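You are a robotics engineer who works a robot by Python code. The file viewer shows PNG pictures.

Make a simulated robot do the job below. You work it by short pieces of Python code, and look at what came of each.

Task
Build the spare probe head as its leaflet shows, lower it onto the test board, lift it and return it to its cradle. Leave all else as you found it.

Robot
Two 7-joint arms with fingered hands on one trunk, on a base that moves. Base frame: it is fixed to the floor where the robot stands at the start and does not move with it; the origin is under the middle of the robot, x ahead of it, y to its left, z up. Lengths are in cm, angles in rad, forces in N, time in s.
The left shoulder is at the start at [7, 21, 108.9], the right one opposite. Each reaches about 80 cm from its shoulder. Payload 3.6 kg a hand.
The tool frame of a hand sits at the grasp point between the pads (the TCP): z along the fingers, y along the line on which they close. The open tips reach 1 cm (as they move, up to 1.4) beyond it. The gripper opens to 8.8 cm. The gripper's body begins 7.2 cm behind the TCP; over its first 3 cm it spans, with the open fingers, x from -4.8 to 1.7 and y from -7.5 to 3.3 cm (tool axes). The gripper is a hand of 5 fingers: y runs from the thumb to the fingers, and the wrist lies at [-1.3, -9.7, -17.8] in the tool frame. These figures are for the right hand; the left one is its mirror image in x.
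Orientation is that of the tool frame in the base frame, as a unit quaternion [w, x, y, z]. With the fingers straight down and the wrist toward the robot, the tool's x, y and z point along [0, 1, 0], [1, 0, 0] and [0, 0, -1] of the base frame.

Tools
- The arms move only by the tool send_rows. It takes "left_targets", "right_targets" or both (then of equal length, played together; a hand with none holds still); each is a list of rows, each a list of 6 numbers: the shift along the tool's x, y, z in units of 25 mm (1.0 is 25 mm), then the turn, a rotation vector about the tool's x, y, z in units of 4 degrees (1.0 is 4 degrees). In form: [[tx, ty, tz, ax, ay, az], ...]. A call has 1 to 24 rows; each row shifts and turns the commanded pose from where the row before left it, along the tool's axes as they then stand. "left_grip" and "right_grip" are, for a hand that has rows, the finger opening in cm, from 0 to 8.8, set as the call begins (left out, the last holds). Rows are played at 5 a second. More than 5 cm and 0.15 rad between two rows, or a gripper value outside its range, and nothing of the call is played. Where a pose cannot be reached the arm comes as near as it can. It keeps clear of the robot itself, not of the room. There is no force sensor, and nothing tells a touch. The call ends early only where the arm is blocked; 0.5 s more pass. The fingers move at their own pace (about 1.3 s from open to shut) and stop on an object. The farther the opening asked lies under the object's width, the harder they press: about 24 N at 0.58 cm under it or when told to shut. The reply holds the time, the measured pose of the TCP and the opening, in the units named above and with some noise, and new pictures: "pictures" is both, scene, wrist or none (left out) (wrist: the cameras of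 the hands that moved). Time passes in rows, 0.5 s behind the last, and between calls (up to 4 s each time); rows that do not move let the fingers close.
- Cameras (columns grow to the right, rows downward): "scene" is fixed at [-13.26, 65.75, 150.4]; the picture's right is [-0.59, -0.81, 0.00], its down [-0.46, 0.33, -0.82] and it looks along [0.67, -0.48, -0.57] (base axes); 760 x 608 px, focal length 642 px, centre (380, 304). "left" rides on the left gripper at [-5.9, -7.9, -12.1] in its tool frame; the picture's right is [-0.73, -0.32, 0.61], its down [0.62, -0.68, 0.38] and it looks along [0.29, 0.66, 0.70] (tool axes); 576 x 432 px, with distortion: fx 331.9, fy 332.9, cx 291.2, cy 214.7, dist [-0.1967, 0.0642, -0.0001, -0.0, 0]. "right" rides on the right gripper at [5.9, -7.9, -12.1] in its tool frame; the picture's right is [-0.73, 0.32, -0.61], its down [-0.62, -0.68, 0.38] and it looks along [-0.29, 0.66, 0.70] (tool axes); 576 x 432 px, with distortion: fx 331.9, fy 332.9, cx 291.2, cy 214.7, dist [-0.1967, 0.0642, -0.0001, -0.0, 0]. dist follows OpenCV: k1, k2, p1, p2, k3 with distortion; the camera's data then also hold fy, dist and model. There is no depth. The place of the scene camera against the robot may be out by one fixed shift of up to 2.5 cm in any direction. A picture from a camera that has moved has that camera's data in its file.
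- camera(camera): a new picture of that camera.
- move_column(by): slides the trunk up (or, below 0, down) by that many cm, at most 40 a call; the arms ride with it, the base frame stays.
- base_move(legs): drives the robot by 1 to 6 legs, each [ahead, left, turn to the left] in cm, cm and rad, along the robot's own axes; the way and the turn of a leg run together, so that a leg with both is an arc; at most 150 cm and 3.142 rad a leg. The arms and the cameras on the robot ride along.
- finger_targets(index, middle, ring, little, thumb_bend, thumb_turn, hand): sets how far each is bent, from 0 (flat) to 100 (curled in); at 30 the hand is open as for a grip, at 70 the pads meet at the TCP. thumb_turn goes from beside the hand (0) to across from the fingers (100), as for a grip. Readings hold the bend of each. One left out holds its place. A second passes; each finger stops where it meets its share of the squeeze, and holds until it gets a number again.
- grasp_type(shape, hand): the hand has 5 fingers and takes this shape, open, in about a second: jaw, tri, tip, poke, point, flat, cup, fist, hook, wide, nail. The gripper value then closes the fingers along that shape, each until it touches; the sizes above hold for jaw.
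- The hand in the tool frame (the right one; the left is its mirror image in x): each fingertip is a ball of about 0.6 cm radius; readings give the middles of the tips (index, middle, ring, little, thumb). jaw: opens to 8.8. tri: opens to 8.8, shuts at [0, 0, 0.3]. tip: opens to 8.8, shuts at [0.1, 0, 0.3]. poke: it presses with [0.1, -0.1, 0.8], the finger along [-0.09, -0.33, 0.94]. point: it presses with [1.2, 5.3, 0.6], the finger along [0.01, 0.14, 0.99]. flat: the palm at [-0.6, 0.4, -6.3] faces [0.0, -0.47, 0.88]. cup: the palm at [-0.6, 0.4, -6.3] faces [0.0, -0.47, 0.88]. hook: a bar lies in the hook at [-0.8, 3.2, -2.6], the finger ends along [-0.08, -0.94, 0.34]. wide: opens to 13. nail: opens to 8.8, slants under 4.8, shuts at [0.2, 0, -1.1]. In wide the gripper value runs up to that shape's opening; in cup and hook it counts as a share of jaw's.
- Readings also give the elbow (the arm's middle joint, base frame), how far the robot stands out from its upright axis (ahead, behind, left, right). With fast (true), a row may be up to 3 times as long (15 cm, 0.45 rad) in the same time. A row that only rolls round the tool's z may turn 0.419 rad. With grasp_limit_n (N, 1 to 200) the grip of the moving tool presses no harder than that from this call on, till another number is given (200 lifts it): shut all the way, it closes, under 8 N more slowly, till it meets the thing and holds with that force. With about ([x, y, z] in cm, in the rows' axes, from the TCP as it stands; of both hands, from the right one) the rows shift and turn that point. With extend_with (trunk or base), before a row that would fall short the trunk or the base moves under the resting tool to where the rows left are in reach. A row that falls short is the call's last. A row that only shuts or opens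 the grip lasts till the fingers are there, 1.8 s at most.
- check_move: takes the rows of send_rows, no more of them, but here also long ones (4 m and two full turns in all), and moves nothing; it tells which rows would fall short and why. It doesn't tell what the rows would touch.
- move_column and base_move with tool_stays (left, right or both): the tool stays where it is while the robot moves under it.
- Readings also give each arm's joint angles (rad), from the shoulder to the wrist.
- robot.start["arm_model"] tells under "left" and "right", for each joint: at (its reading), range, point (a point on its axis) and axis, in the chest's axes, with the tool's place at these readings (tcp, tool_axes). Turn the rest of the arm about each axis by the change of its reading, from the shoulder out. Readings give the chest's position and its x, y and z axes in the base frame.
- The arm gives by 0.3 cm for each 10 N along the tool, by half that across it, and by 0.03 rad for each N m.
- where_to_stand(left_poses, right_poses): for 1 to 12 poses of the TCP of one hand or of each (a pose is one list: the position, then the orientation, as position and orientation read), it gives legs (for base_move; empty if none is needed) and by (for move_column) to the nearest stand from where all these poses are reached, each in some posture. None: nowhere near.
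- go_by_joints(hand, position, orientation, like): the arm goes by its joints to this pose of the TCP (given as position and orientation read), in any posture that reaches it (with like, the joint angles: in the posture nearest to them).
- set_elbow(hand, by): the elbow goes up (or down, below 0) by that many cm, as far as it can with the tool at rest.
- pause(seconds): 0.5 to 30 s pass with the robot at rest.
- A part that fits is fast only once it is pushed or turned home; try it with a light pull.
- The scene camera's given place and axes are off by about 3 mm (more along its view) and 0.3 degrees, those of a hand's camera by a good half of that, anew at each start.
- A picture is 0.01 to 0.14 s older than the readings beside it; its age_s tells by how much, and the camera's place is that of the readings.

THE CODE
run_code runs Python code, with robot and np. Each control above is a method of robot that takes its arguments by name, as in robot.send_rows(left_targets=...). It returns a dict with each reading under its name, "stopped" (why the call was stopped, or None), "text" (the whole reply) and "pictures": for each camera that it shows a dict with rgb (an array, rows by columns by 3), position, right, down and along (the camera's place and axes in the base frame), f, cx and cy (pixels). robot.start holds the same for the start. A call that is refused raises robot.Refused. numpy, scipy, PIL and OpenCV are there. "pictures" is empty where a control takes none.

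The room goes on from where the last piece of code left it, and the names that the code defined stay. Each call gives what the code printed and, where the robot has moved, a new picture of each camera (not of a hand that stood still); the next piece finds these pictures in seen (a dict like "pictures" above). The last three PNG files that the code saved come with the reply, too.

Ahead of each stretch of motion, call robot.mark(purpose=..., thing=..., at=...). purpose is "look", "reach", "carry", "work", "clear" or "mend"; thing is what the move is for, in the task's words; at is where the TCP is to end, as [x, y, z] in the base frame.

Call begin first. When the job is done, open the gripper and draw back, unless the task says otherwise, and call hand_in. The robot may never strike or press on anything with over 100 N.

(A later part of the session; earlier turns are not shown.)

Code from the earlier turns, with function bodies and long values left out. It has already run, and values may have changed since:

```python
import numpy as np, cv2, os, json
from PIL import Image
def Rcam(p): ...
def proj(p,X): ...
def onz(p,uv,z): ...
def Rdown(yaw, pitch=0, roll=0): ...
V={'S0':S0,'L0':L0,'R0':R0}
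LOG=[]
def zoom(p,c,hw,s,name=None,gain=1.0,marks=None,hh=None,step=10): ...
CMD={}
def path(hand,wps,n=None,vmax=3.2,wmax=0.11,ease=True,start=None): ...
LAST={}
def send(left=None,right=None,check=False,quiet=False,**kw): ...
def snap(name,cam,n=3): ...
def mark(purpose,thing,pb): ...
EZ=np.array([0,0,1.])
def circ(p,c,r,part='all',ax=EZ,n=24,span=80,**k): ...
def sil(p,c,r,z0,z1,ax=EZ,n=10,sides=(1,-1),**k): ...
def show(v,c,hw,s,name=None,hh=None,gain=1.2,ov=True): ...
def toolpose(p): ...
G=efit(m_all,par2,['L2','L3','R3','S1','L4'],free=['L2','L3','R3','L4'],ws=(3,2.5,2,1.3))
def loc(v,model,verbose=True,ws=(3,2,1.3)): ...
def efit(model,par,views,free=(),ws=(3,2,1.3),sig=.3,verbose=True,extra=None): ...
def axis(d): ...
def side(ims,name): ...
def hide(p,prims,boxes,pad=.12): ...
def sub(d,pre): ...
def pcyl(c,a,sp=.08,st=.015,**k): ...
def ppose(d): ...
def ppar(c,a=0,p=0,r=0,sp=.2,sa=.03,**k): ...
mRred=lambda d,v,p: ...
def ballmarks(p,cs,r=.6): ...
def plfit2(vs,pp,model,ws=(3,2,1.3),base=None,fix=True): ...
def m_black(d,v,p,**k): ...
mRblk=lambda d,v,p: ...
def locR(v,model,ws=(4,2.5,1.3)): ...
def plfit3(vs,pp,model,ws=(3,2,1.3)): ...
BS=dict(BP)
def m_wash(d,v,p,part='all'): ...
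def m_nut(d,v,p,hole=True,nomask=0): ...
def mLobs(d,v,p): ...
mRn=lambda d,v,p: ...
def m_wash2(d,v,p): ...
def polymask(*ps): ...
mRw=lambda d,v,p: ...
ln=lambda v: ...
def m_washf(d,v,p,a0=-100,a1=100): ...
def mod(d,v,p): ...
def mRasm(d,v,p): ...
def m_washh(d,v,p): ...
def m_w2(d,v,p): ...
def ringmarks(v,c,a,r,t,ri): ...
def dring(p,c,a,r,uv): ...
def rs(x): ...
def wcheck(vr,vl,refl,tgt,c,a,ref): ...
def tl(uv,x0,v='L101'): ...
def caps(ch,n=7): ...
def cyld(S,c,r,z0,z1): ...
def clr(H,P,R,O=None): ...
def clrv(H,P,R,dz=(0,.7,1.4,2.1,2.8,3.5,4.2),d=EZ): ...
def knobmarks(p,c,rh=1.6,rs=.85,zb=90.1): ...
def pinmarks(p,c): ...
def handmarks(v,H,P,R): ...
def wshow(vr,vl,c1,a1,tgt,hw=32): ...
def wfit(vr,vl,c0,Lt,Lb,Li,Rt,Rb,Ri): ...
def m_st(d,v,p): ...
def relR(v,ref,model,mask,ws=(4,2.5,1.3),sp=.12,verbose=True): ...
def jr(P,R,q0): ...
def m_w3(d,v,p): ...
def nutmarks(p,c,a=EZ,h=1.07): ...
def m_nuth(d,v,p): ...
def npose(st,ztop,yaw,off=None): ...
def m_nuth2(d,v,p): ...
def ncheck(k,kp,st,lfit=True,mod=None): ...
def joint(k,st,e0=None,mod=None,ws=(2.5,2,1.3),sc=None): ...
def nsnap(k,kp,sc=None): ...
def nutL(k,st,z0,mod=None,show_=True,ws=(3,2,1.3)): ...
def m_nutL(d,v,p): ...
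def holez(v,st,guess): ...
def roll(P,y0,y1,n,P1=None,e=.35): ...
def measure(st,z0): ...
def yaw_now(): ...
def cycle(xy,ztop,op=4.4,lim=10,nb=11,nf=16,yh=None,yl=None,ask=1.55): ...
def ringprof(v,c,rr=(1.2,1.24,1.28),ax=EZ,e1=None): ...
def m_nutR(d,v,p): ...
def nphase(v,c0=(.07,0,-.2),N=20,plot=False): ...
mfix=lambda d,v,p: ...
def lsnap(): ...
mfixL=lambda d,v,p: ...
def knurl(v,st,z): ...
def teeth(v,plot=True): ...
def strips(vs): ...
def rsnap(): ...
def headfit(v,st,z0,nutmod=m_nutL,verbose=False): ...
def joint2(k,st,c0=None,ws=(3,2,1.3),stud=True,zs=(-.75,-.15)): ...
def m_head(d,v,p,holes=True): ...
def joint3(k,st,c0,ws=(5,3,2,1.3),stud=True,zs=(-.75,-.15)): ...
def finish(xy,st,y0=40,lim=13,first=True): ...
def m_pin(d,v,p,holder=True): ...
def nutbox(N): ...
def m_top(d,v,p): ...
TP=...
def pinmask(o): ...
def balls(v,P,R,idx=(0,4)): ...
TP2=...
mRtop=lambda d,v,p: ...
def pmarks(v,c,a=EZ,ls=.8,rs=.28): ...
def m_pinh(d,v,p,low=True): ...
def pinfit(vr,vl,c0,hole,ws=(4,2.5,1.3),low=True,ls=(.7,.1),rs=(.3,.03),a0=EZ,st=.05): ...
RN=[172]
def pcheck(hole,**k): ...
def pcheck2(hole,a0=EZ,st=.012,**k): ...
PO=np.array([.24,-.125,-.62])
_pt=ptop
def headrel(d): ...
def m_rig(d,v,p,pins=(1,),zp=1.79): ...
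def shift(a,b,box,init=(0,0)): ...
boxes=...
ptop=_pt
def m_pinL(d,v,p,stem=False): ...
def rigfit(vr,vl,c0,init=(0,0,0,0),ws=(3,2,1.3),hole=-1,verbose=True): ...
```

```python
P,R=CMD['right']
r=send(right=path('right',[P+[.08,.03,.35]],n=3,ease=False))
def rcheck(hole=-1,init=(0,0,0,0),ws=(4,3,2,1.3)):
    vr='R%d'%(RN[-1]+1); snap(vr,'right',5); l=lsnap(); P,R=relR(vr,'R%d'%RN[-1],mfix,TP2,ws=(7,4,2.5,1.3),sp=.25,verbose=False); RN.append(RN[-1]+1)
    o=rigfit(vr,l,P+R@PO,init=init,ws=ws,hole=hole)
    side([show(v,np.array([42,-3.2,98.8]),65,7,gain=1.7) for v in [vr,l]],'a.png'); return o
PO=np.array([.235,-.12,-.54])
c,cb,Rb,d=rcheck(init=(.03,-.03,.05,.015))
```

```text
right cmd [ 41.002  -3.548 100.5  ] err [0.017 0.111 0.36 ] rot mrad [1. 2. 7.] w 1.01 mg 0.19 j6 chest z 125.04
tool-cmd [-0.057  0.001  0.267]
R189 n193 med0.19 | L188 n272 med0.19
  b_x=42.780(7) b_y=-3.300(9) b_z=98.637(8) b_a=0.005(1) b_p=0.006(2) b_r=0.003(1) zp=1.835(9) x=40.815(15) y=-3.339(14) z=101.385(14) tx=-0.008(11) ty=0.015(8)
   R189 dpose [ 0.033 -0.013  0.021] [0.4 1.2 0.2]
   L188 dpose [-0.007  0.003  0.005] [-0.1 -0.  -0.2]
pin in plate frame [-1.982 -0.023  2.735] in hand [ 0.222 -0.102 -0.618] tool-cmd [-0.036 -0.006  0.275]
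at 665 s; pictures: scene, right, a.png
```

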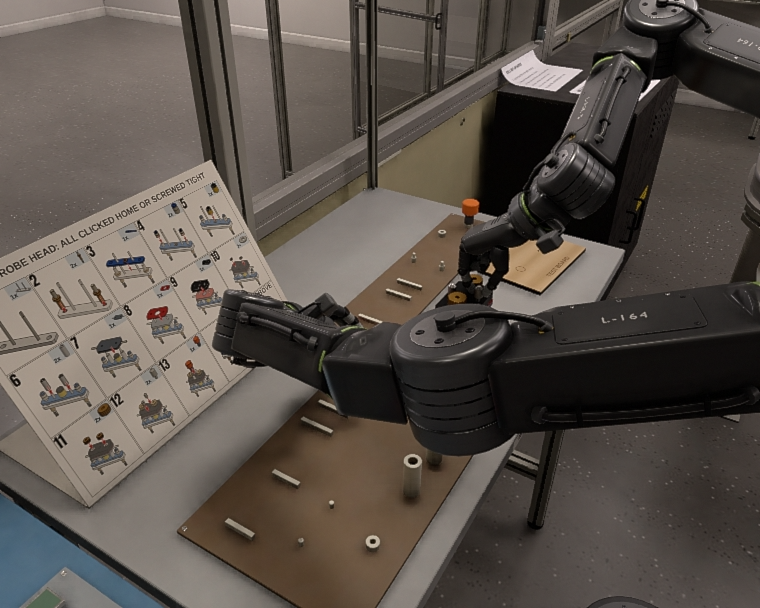

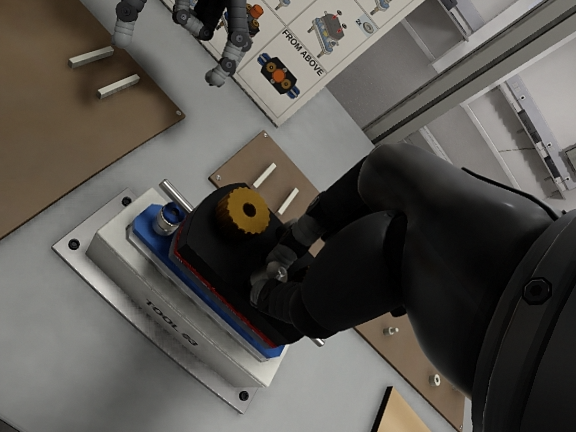

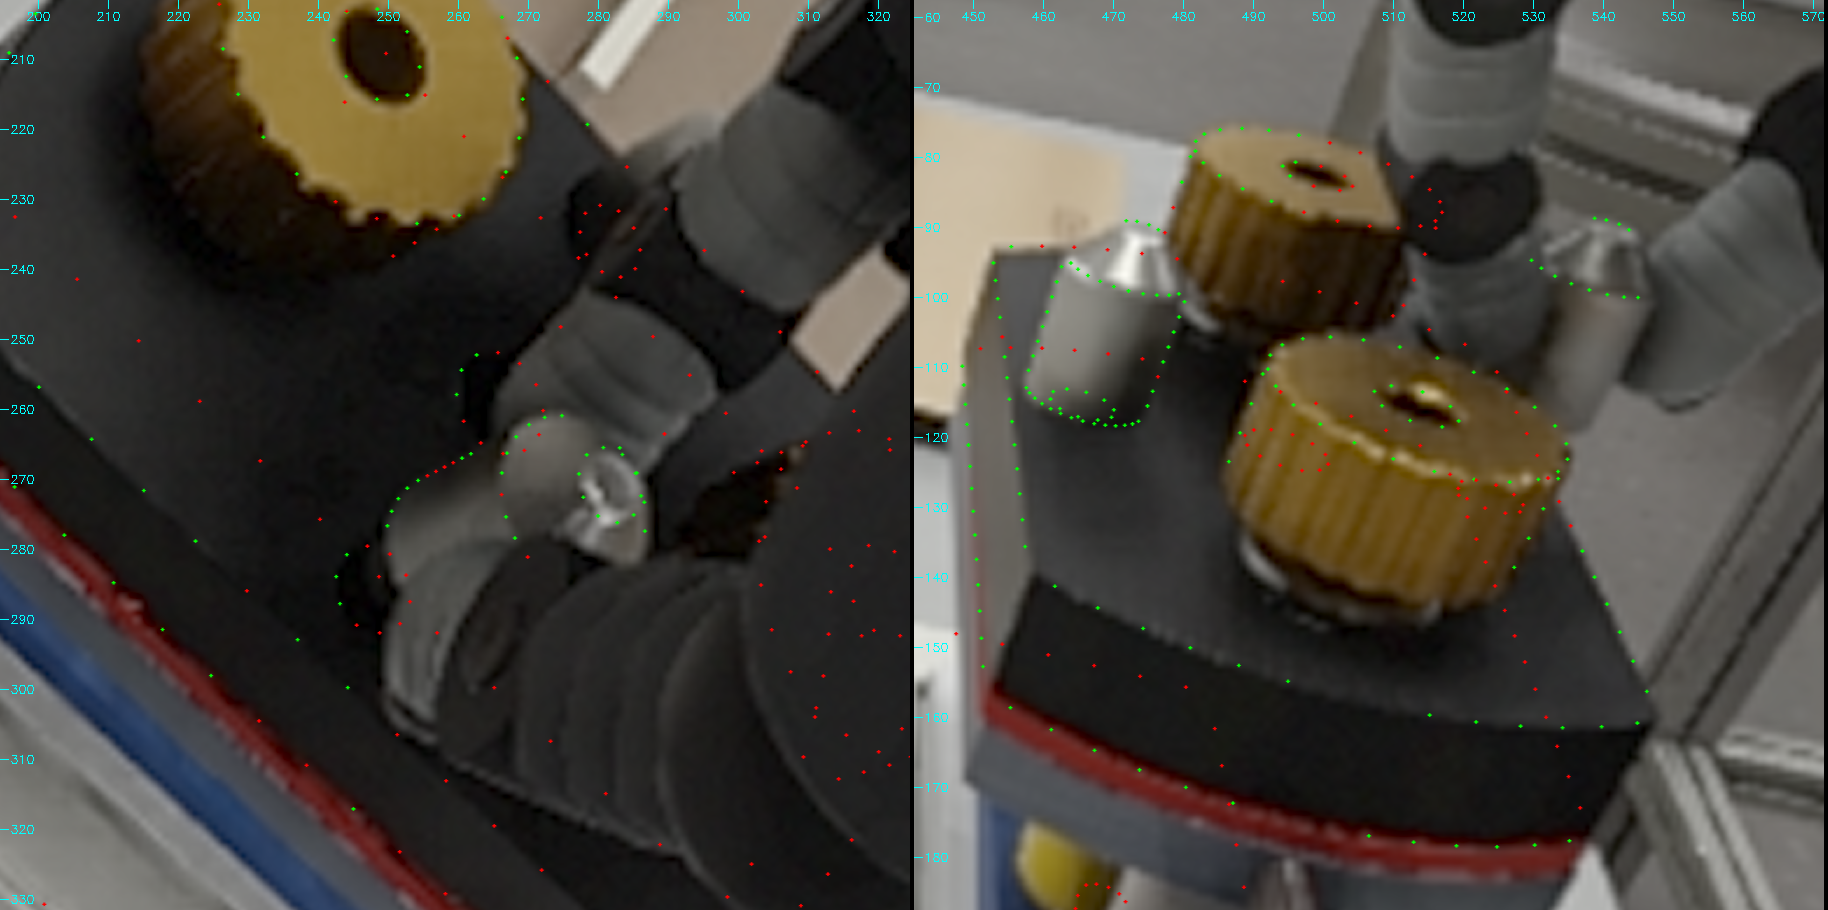

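```python
P,R=CMD['right']
T=P+[-.07,.03,-.08]
mark('mend','second silver pin: lift clear and press home again',T-[0,0,1.5])
pth=path('right',[P+[-.03,0,.7]],n=2,ease=False); pth+=path('right',[T],n=3,start=pth[-1],ease=False)
r=send(right=pth)
PO=np.array([.225,-.11,-.6])
c,cb,Rb,d=rcheck(init=(-.03,-.06,0,0)); a=axis(d); print('stem end in plate frame',Rb.T@(c-a*2.56-cb))
```

```text
right cmd [ 40.932  -3.518 100.42 ] err [ 0.054 -0.025  0.36 ] rot mrad [-0.  4.  7.] w 1.01 mg 0.19 j6 chest z 124.94
tool-cmd [-0.007 -0.088  0.355]
R190 n192 med0.17 | L189 n262 med0.18
  b_x=42.783(7) b_y=-3.295(9) b_z=98.641(8) b_a=0.006(2) b_p=0.005(2) b_r=0.001(1) zp=1.832(8) x=40.801(15) y=-3.394(14) z=101.393(15) tx=-0.013(11) ty=0.019(8)
   R190 dpose [ 0.04  -0.004  0.016] [0.1 1.3 0.1]
   L189 dpose [-0.007  0.001  0.003] [-0.1 -0.1 -0.2]
pin in plate frame [-1.997 -0.085  2.742] in hand [ 0.219 -0.102 -0.621] tool-cmd [ 0.018 -0.09   0.359]
stem end in plate frame [-1.951 -0.134  0.183]
at 666 s; pictures: scene, a.png
```

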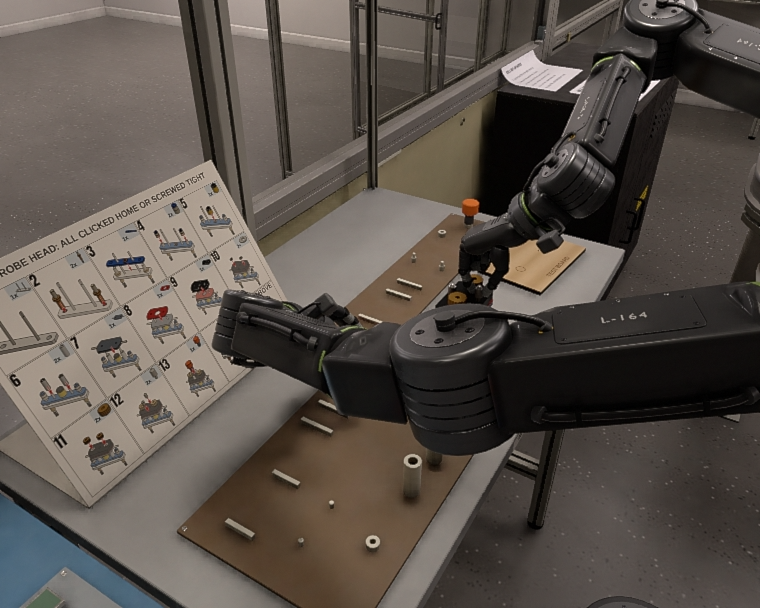

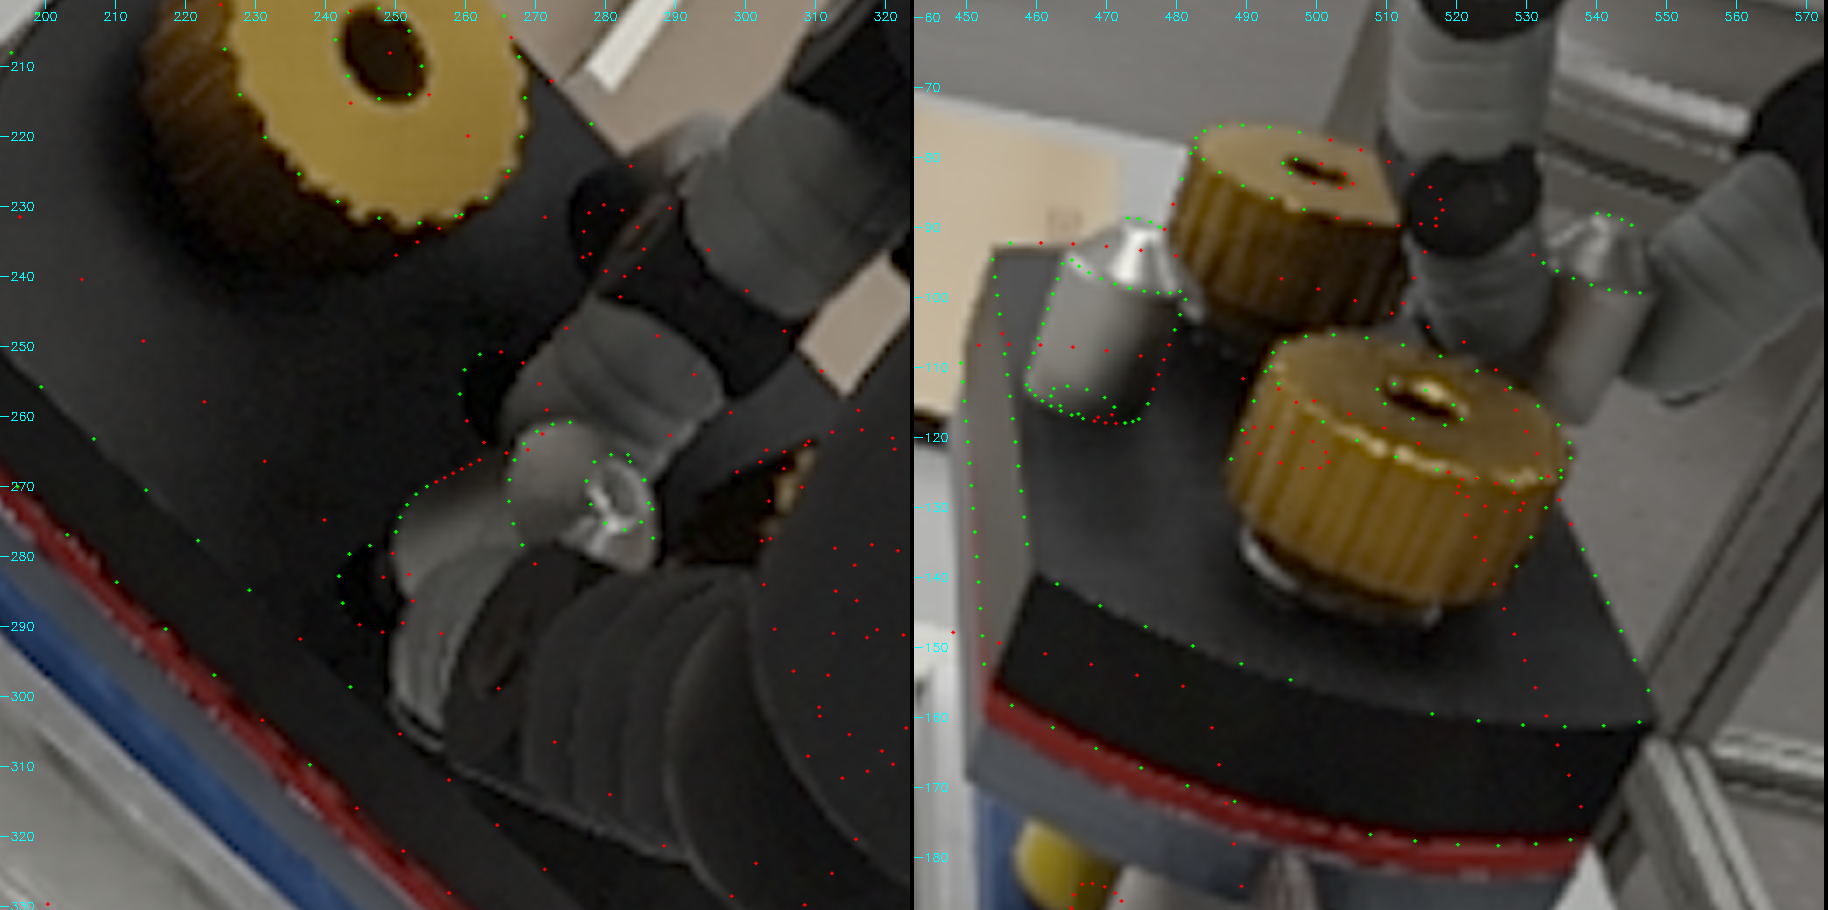

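```python
P,R=CMD['right']
r=send(right=path('right',[P+[-.08,.11,-.1]],n=2,ease=False))
c,cb,Rb,d=rcheck(init=(-.03,-.06,0,0)); a=axis(d); print('stem end in plate frame',Rb.T@(c-a*2.56-cb))
```

```text
right cmd [ 40.852  -3.408 100.32 ] err [0.137 0.081 0.28 ] rot mrad [3. 4. 8.] w 1.0 mg 0.20 j6 chest z 125.16
tool-cmd [-0.017 -0.011  0.301]
R191 n192 med0.19 | L190 n269 med0.19
  b_x=42.781(7) b_y=-3.303(9) b_z=98.633(8) b_a=0.008(2) b_p=0.006(2) b_r=0.001(1) zp=1.838(8) x=40.722(15) y=-3.209(14) z=101.241(14) tx=-0.018(11) ty=0.037(9)
   R191 dpose [ 0.043 -0.015  0.032] [0.5 1.5 0.2]
   L190 dpose [-0.008  0.     0.   ] [-0.1 -0.1 -0.2]
pin in plate frame [-2.073  0.113  2.596] in hand [ 0.223 -0.092 -0.612] tool-cmd [ 0.009 -0.019  0.317]
stem end in plate frame [-2.014  0.017  0.039]
at 667 s; pictures: scene, a.png
```

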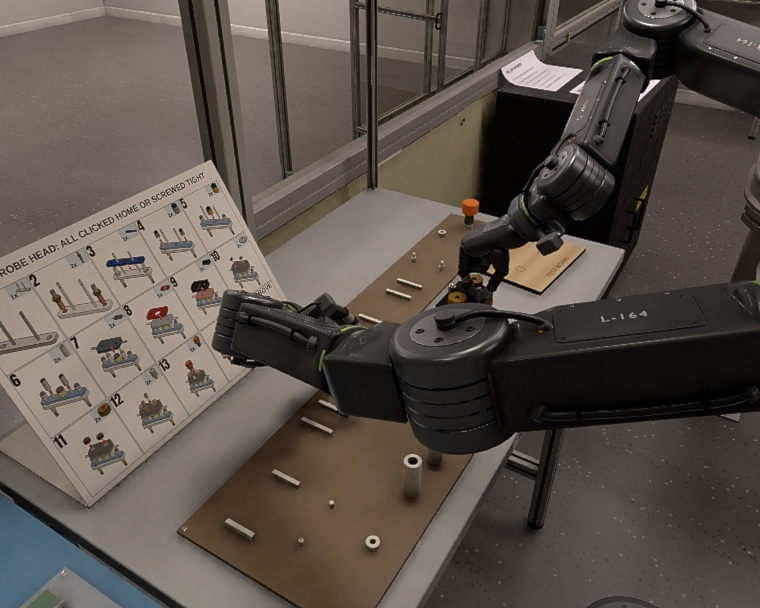

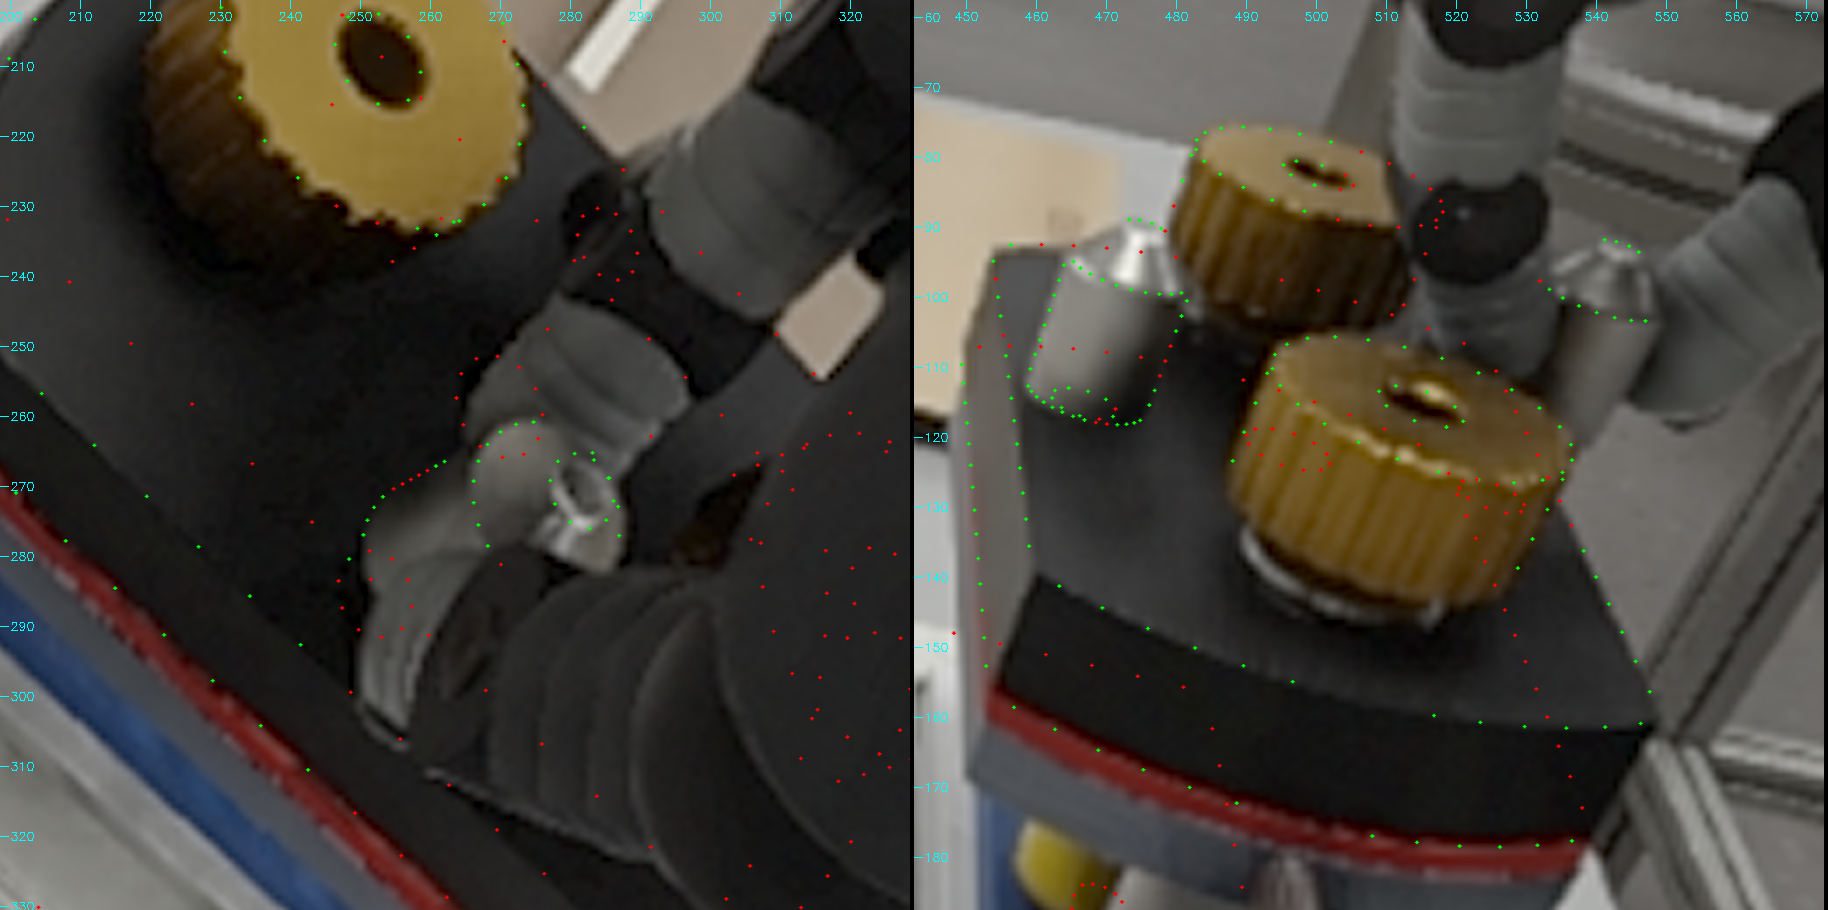

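```python
P,R=CMD['right']
r=send(right=path('right',[np.array([40.86,-3.47,99.98]),np.array([40.89,-3.60,99.4])],n=5,ease=False))
PO=np.array([.235,-.11,-.75])
c,cb,Rb,d=rcheck(init=(-.03,-.06,0,0)); a=axis(d); print('stem end in plate frame',Rb.T@(c-a*2.56-cb))
```

```text
right cmd [40.89 -3.6  99.4 ] err [0.042 0.058 0.72 ] rot mrad [3. 4. 8.] w 1.02 mg 0.20 j6 chest z 125.12
tool-cmd [-0.014  0.094  0.711]
R192 n174 med0.18 | L191 n268 med0.17
  b_x=42.791(7) b_y=-3.299(10) b_z=98.642(8) b_a=0.008(2) b_p=0.007(2) b_r=-0.001(1) zp=1.836(8) x=40.734(15) y=-3.325(14) z=100.878(14) tx=-0.010(12) ty=0.008(10)
   R192 dpose [ 0.041 -0.028  0.033] [0.9 1.5 0.3]
   L191 dpose [-0.008  0.     0.   ] [-0.  -0.1 -0.2]
pin in plate frame [-2.072 -0.01   2.222] in hand [ 0.202 -0.119 -0.759] tool-cmd [0.011 0.08  0.727]
stem end in plate frame [-2.029 -0.029 -0.338]
at 668 s; pictures: scene, right, a.png
```

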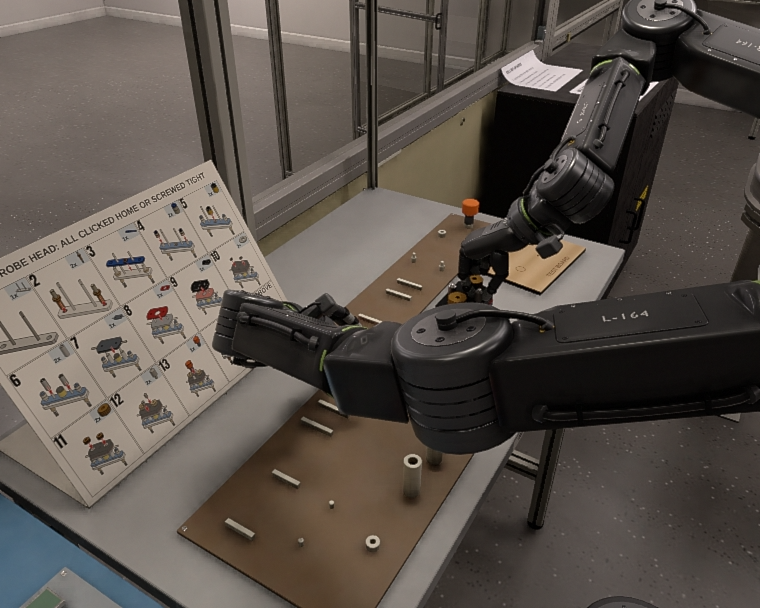

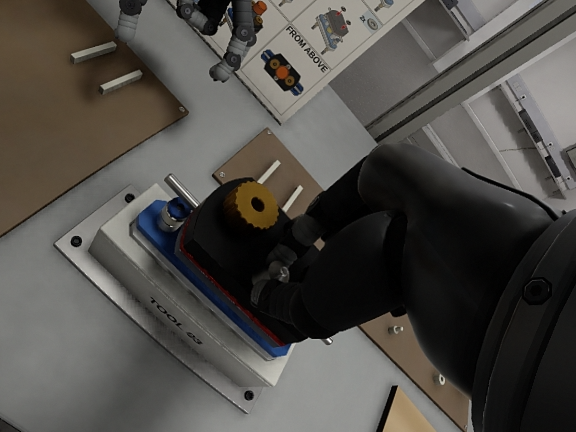

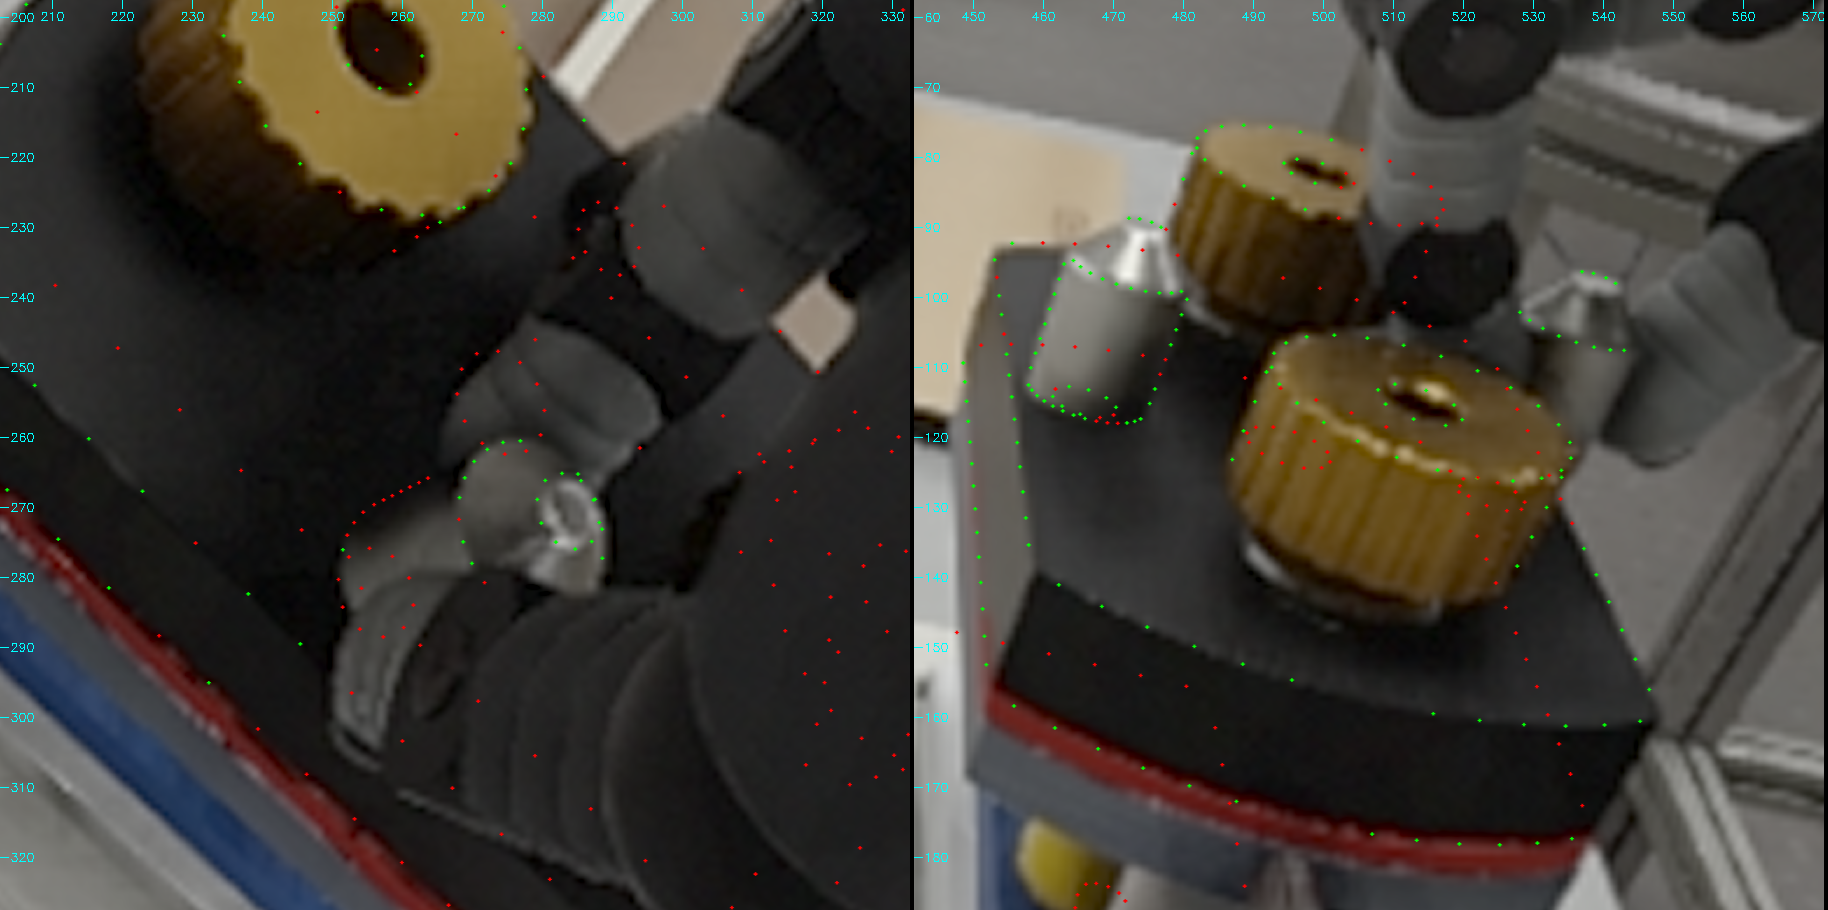

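```python
P,R=CMD['right']
r=send(right=path('right',[P+[.02,0,-.75]],n=4,ease=False))
PO=np.array([.22,-.11,-.82])
c,cb,Rb,d=rcheck(init=(-.03,-.06,0,0)); a=axis(d); print('stem end in plate frame',Rb.T@(c-a*2.56-cb)); print(LAST['right_fingertips'])
```

```text
right cmd [40.91 -3.6  98.65] err [0.098 0.189 0.91 ] rot mrad [ 4. -1.  7.] w 1.08 mg 0.20 j6 chest z 125.2
tool-cmd [-0.032  0.121  0.949]
R193 n170 med0.17 | L192 n267 med0.18
  b_x=42.795(7) b_y=-3.304(10) b_z=98.633(8) b_a=0.009(2) b_p=0.004(2) b_r=0.001(1) zp=1.865(8) x=40.747(14) y=-3.337(14) z=100.412(14) tx=-0.003(12) ty=0.002(12)
   R193 dpose [ 0.032 -0.032  0.029] [1.  1.2 0.4]
   L192 dpose [-0.008  0.001  0.001] [-0.1 -0.1 -0.1]
pin in plate frame [-2.054 -0.013  1.771] in hand [ 0.162 -0.105 -0.806] tool-cmd [-0.012  0.105  0.962]
stem end in plate frame [-2.036 -0.02  -0.789]
[[0.26, 0.65, 0.15], [-0.73, -0.13, -4.95], [-2.09, -0.36, -5.52], [-3.08, -0.41, -5.84], [0.12, -1.05, 0.26]]
at 669 s; pictures: scene, right, a.png
```

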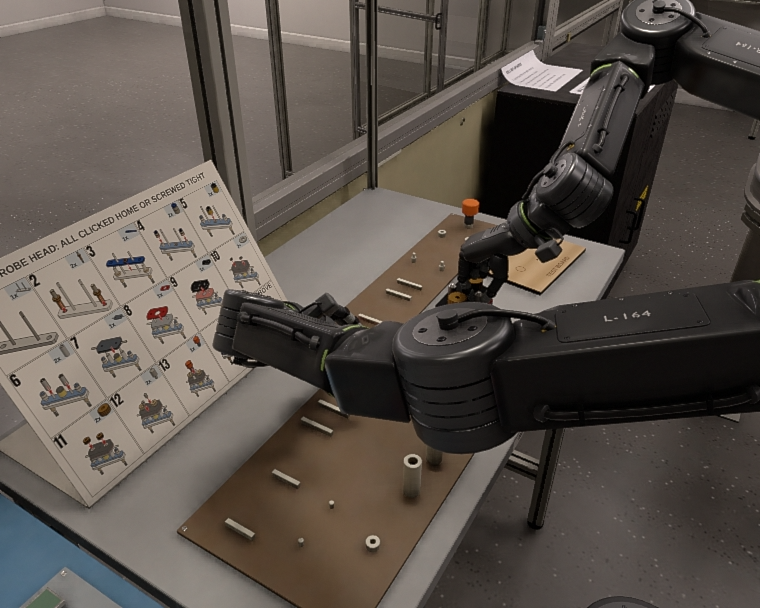

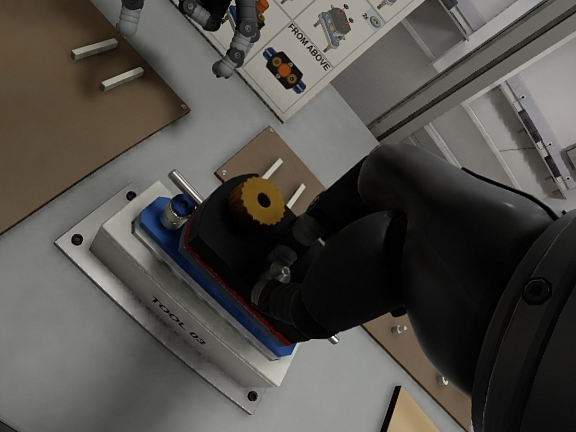

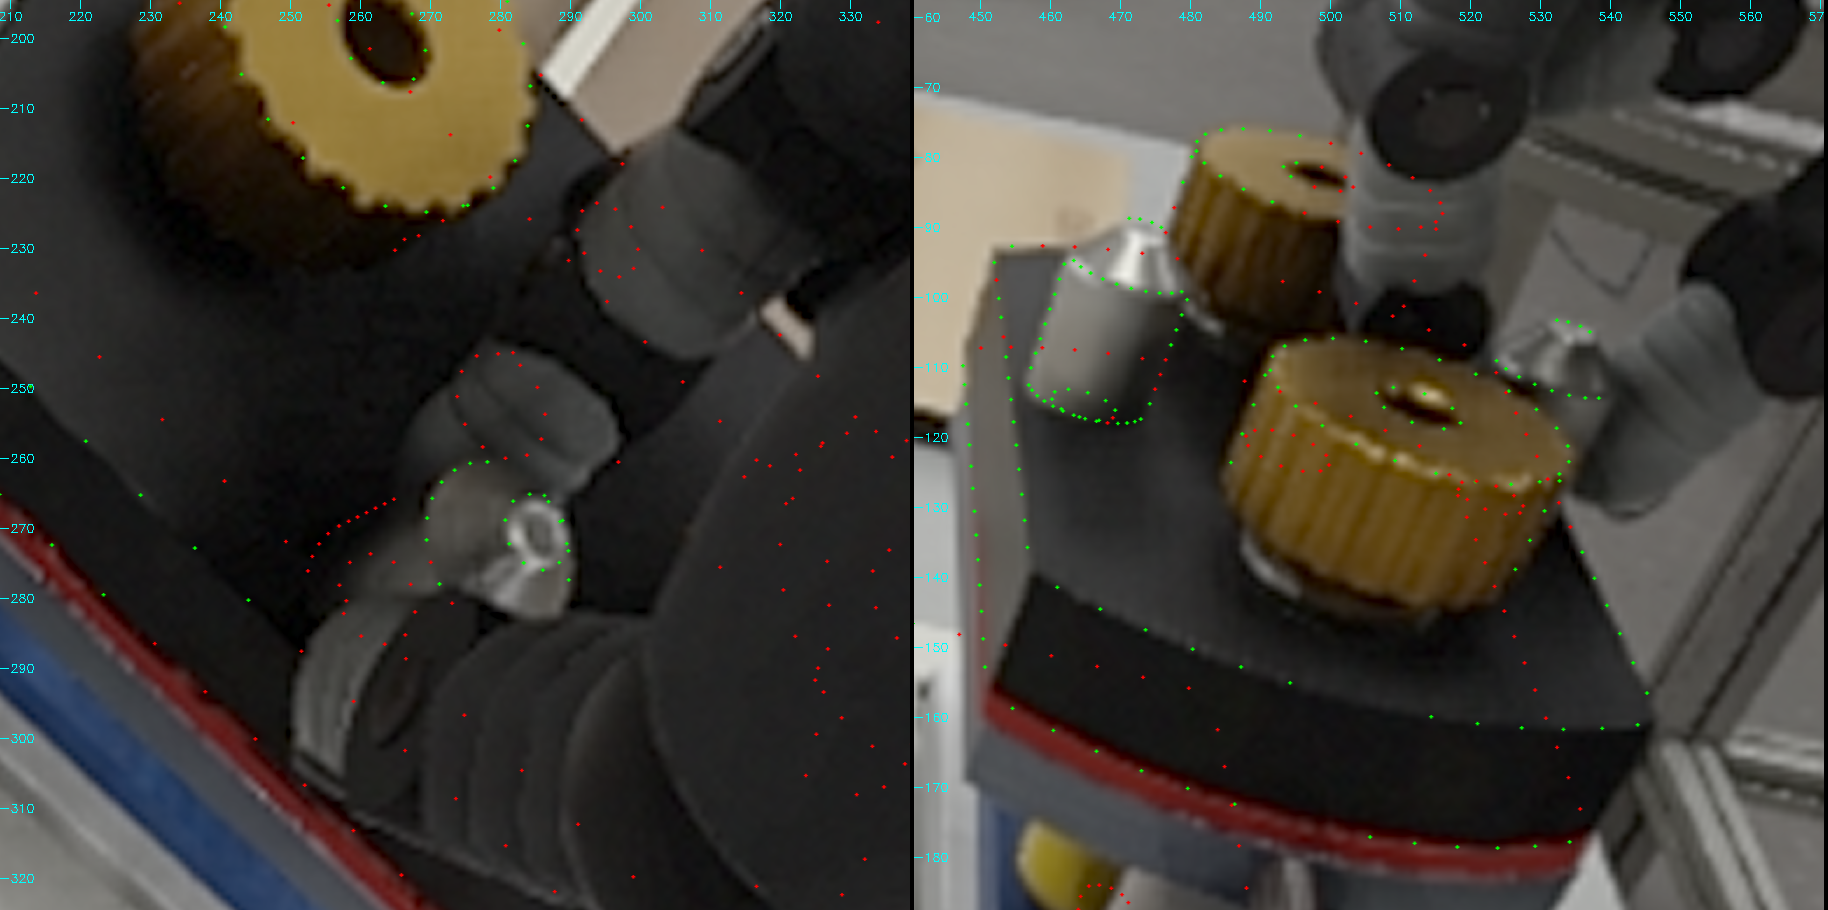

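```python
P,R=CMD['right']
T=np.array([40.91,-3.58,99.69])
mark('work','second silver pin: light pull to check it holds',T)
r=send(right=path('right',[T],n=5,ease=False))
PO=np.array([.2,-.11,-.62])
c,cb,Rb,d=rcheck(init=(-.03,-.06,0,0))
```

```text
right cmd [40.91 -3.58 99.69] err [0.13  0.167 0.19 ] rot mrad [0. 7. 8.] w 1.07 mg 0.20 j6 chest z 125.03
tool-cmd [-0.026  0.062  0.102]
R194 n170 med0.16 | L193 n263 med0.18
  b_x=42.791(7) b_y=-3.305(10) b_z=98.635(8) b_a=0.010(2) b_p=0.006(2) b_r=-0.000(1) zp=1.844(9) x=40.761(15) y=-3.349(14) z=100.418(15) tx=-0.004(12) ty=0.003(12)
   R194 dpose [ 0.032 -0.028  0.025] [0.9 1.2 0.3]
   L193 dpose [-0.005  0.002  0.002] [-0.1 -0.1 -0.1]
pin in plate frame [-2.041 -0.025  1.772] in hand [ 0.189 -0.101 -0.623] tool-cmd [-0.007  0.048  0.111]
at 671 s; pictures: scene, a.png
```

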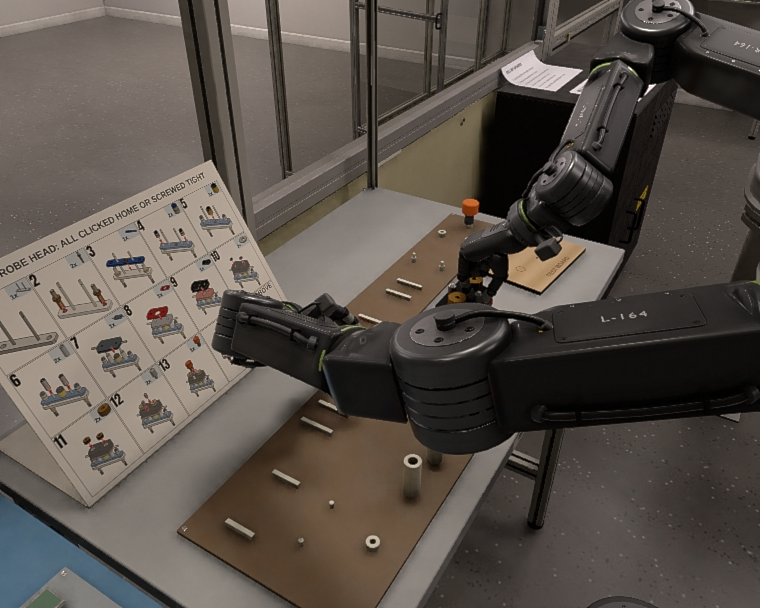

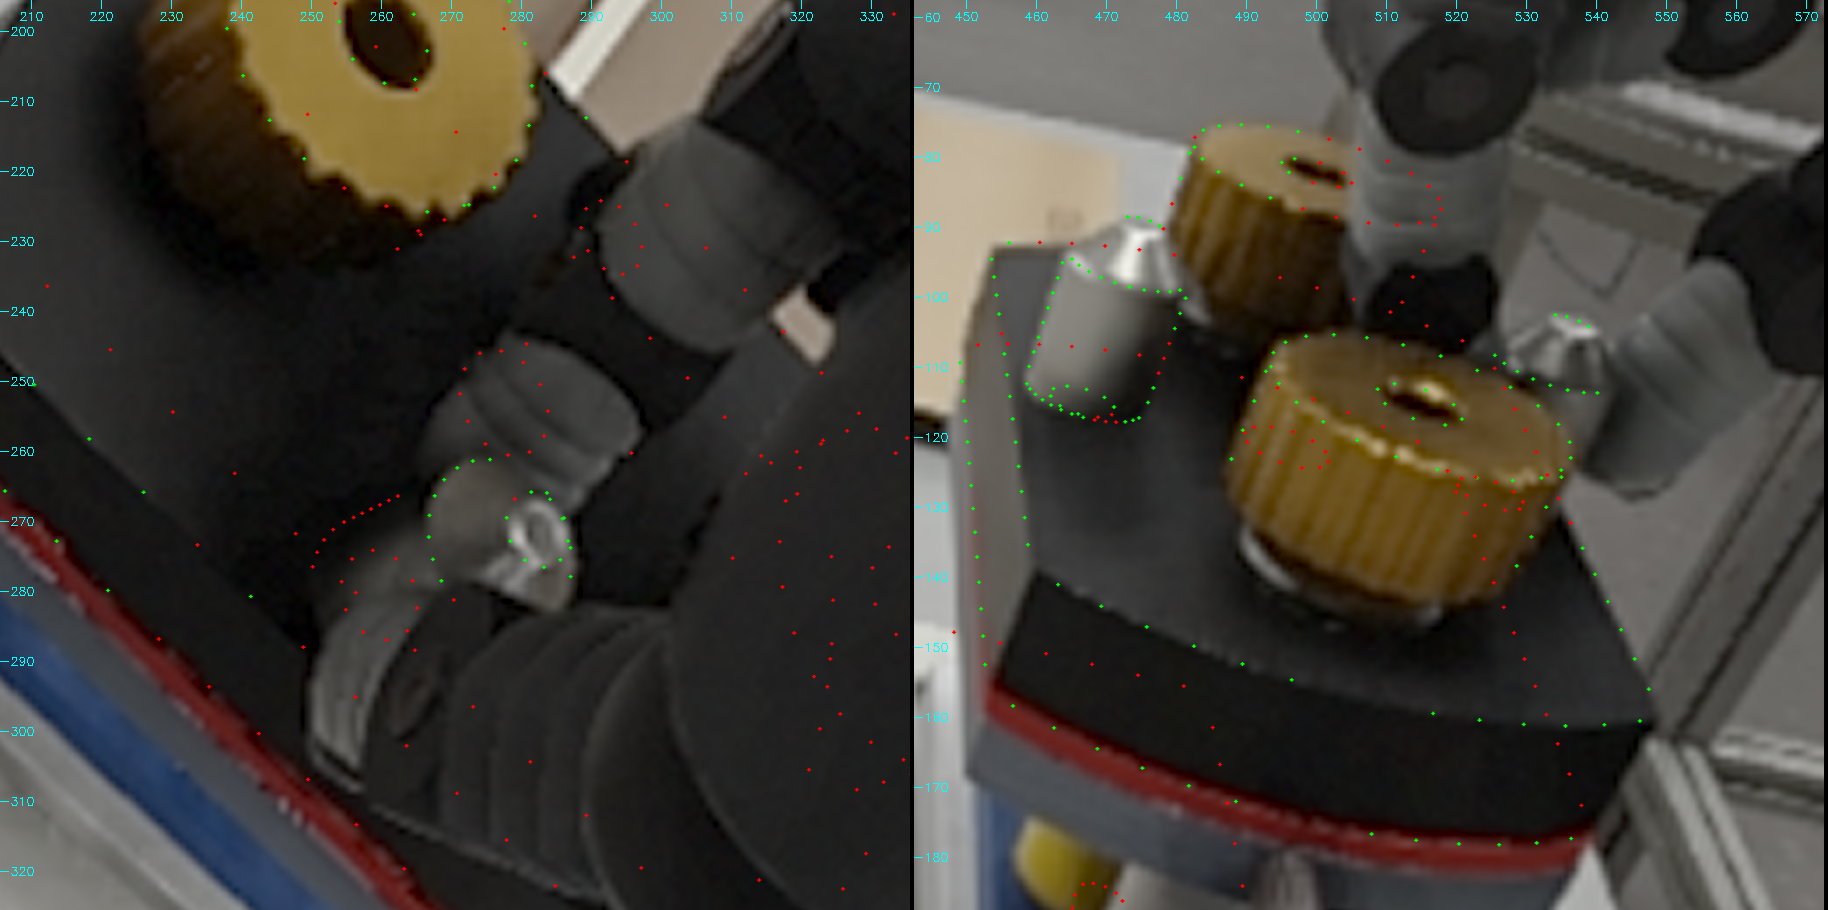

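```python
snap('SK','scene',6)
a=zoom(V['SK'],(170,405),105,8,gain=1.3,hh=75,step=20)
Image.fromarray(a).save('a.png')
# find the stored view that sees step 13 largest
pt=onz(V['SK'],np.array([[200,378]]),90.)[0] if False else None
best=[]
for k,p in V.items():
    if p['cam']=='scene' or 'rgbf' not in p: continue
    q=np.array([69.5,19.,92.]); dd=q-p['position']
    if dd@p['along']<0: continue
    uv=proj(p,q)[0]
    if 30<uv[0]<546 and 30<uv[1]<400 and (dd@p['along'])/np.linalg.norm(dd)>.7: best.append((round(np.linalg.norm(dd),1),k,uv.round()))
print(sorted(best,key=lambda t:t[0])[:25])
```

```text
[(np.float64(28.3), 'L72', array([179.,  88.])), (np.float64(29.0), 'L71', array([204., 109.])), (np.float64(29.1), 'L73', array([197., 102.])), (np.float64(36.7), 'L26', array([124., 120.])), (np.float64(36.8), 'L27', array([122., 121.])), (np.float64(37.0), 'L28', array([133., 126.])), (np.float64(37.1), 'L31', array([ 99., 128.])), (np.float64(37.2), 'L30', array([103., 129.])), (np.float64(37.2), 'L32', array([ 99., 126.])), (np.float64(37.5), 'L33', array([111., 135.])), (np.float64(37.7), 'L34', array([123., 141.])), (np.float64(37.8), 'L25', array([155., 140.])), (np.float64(37.9), 'L29', array([125., 144.])), (np.float64(38.2), 'L62', array([189.,  89.])), (np.float64(43.2), 'L16', array([206.,  72.])), (np.float64(44.0), 'L52', array([132., 199.])), (np.float64(44.0), 'L53', array([131., 199.])), (np.float64(44.2), 'L15', array([221.,  84.])), (np.float64(44.2), 'L54', array([137., 199.])), (np.float64(44.2), 'L55', array([139., 200.])), (np.float64(44.2), 'L58', array([222.,  34.])), (np.float64(44.3), 'L5', array([178., 109.])), (np.float64(44.3), 'L17', array([223.,  84.])), (np.float64(44.3), 'Rq151', array([256.,  31.])), (np.float64(44.5), 'L51', array([143.,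 205.]))]
at 671 s; pictures: a.png
```

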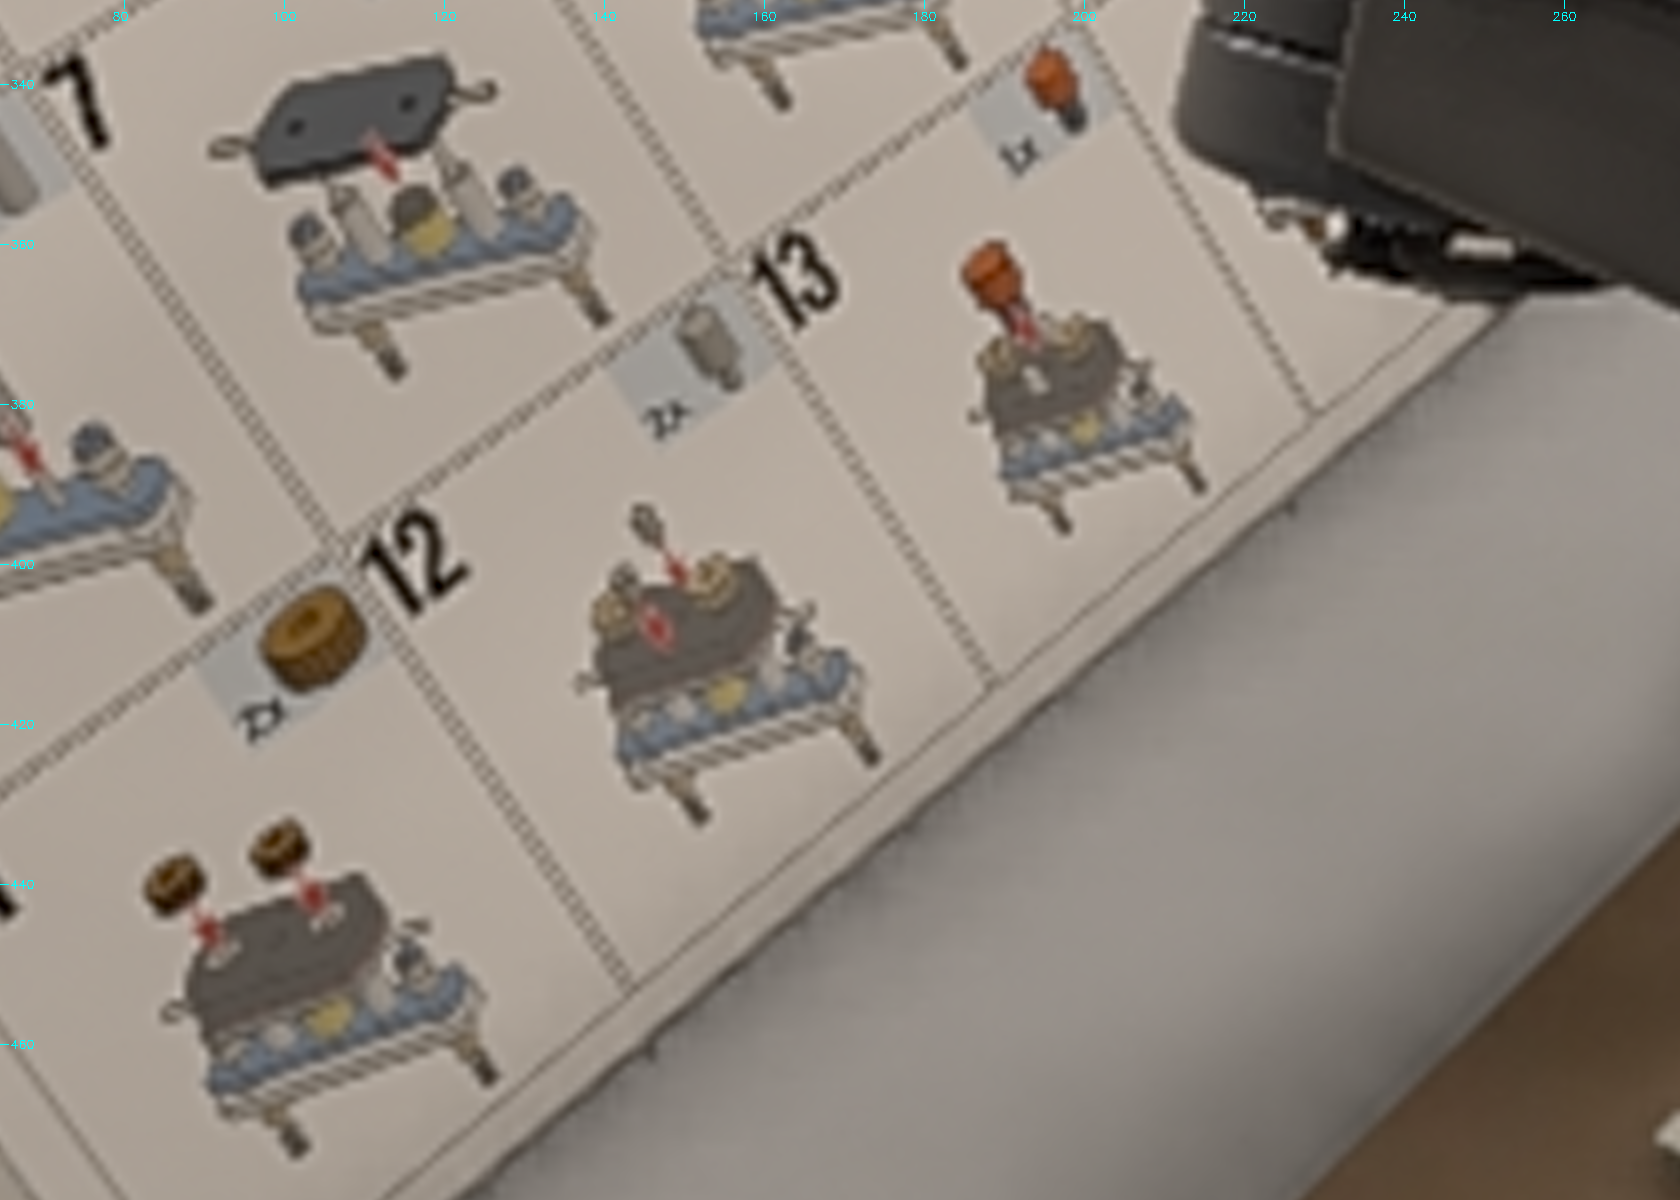

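```python
P,R=CMD['right']
T=P+[.3,-1.2,4.3]
mark('clear','second silver pin',T)
r=send(right=[(P-[0,0,.12],R)]*2,right_grip=2.6,grasp_limit_n=10)
r=send(right=path('right',[P+[0,0,2.],(T,Rdown(10))],n=5))
vr='R%d'%(RN[-1]+1); snap(vr,'right',6); l=lsnap(); V[vr]['mask']=TP; RN.append(RN[-1]+1)
efit(mfix,{k:(x,0) for k,x in G.items()},[vr],free=[vr],ws=(6,4,2.5,1.3))
side([show(v,np.array([42.6,-3.2,99.3]),65,7,gain=1.8,ov=False) for v in [vr,l]],'a.png')
```

```text
right cmd [40.91 -3.58 99.57] err [0.06 0.13 0.31] rot mrad [3. 4. 6.] w 2.27 mg 0.20 j6 chest z 125.05
right cmd [ 41.21  -4.78 103.99] err [0.032 0.188 0.32 ] rot mrad [ 1. -2.  7.] w 2.77 mg 0.25 j6 chest z 125.06
R195 n95 med0.10
   R195 dpose [ 0.03  -0.012 -0.027] [-0.4 -0.2 -3. ]
at 673 s; pictures: scene, right, a.png
```

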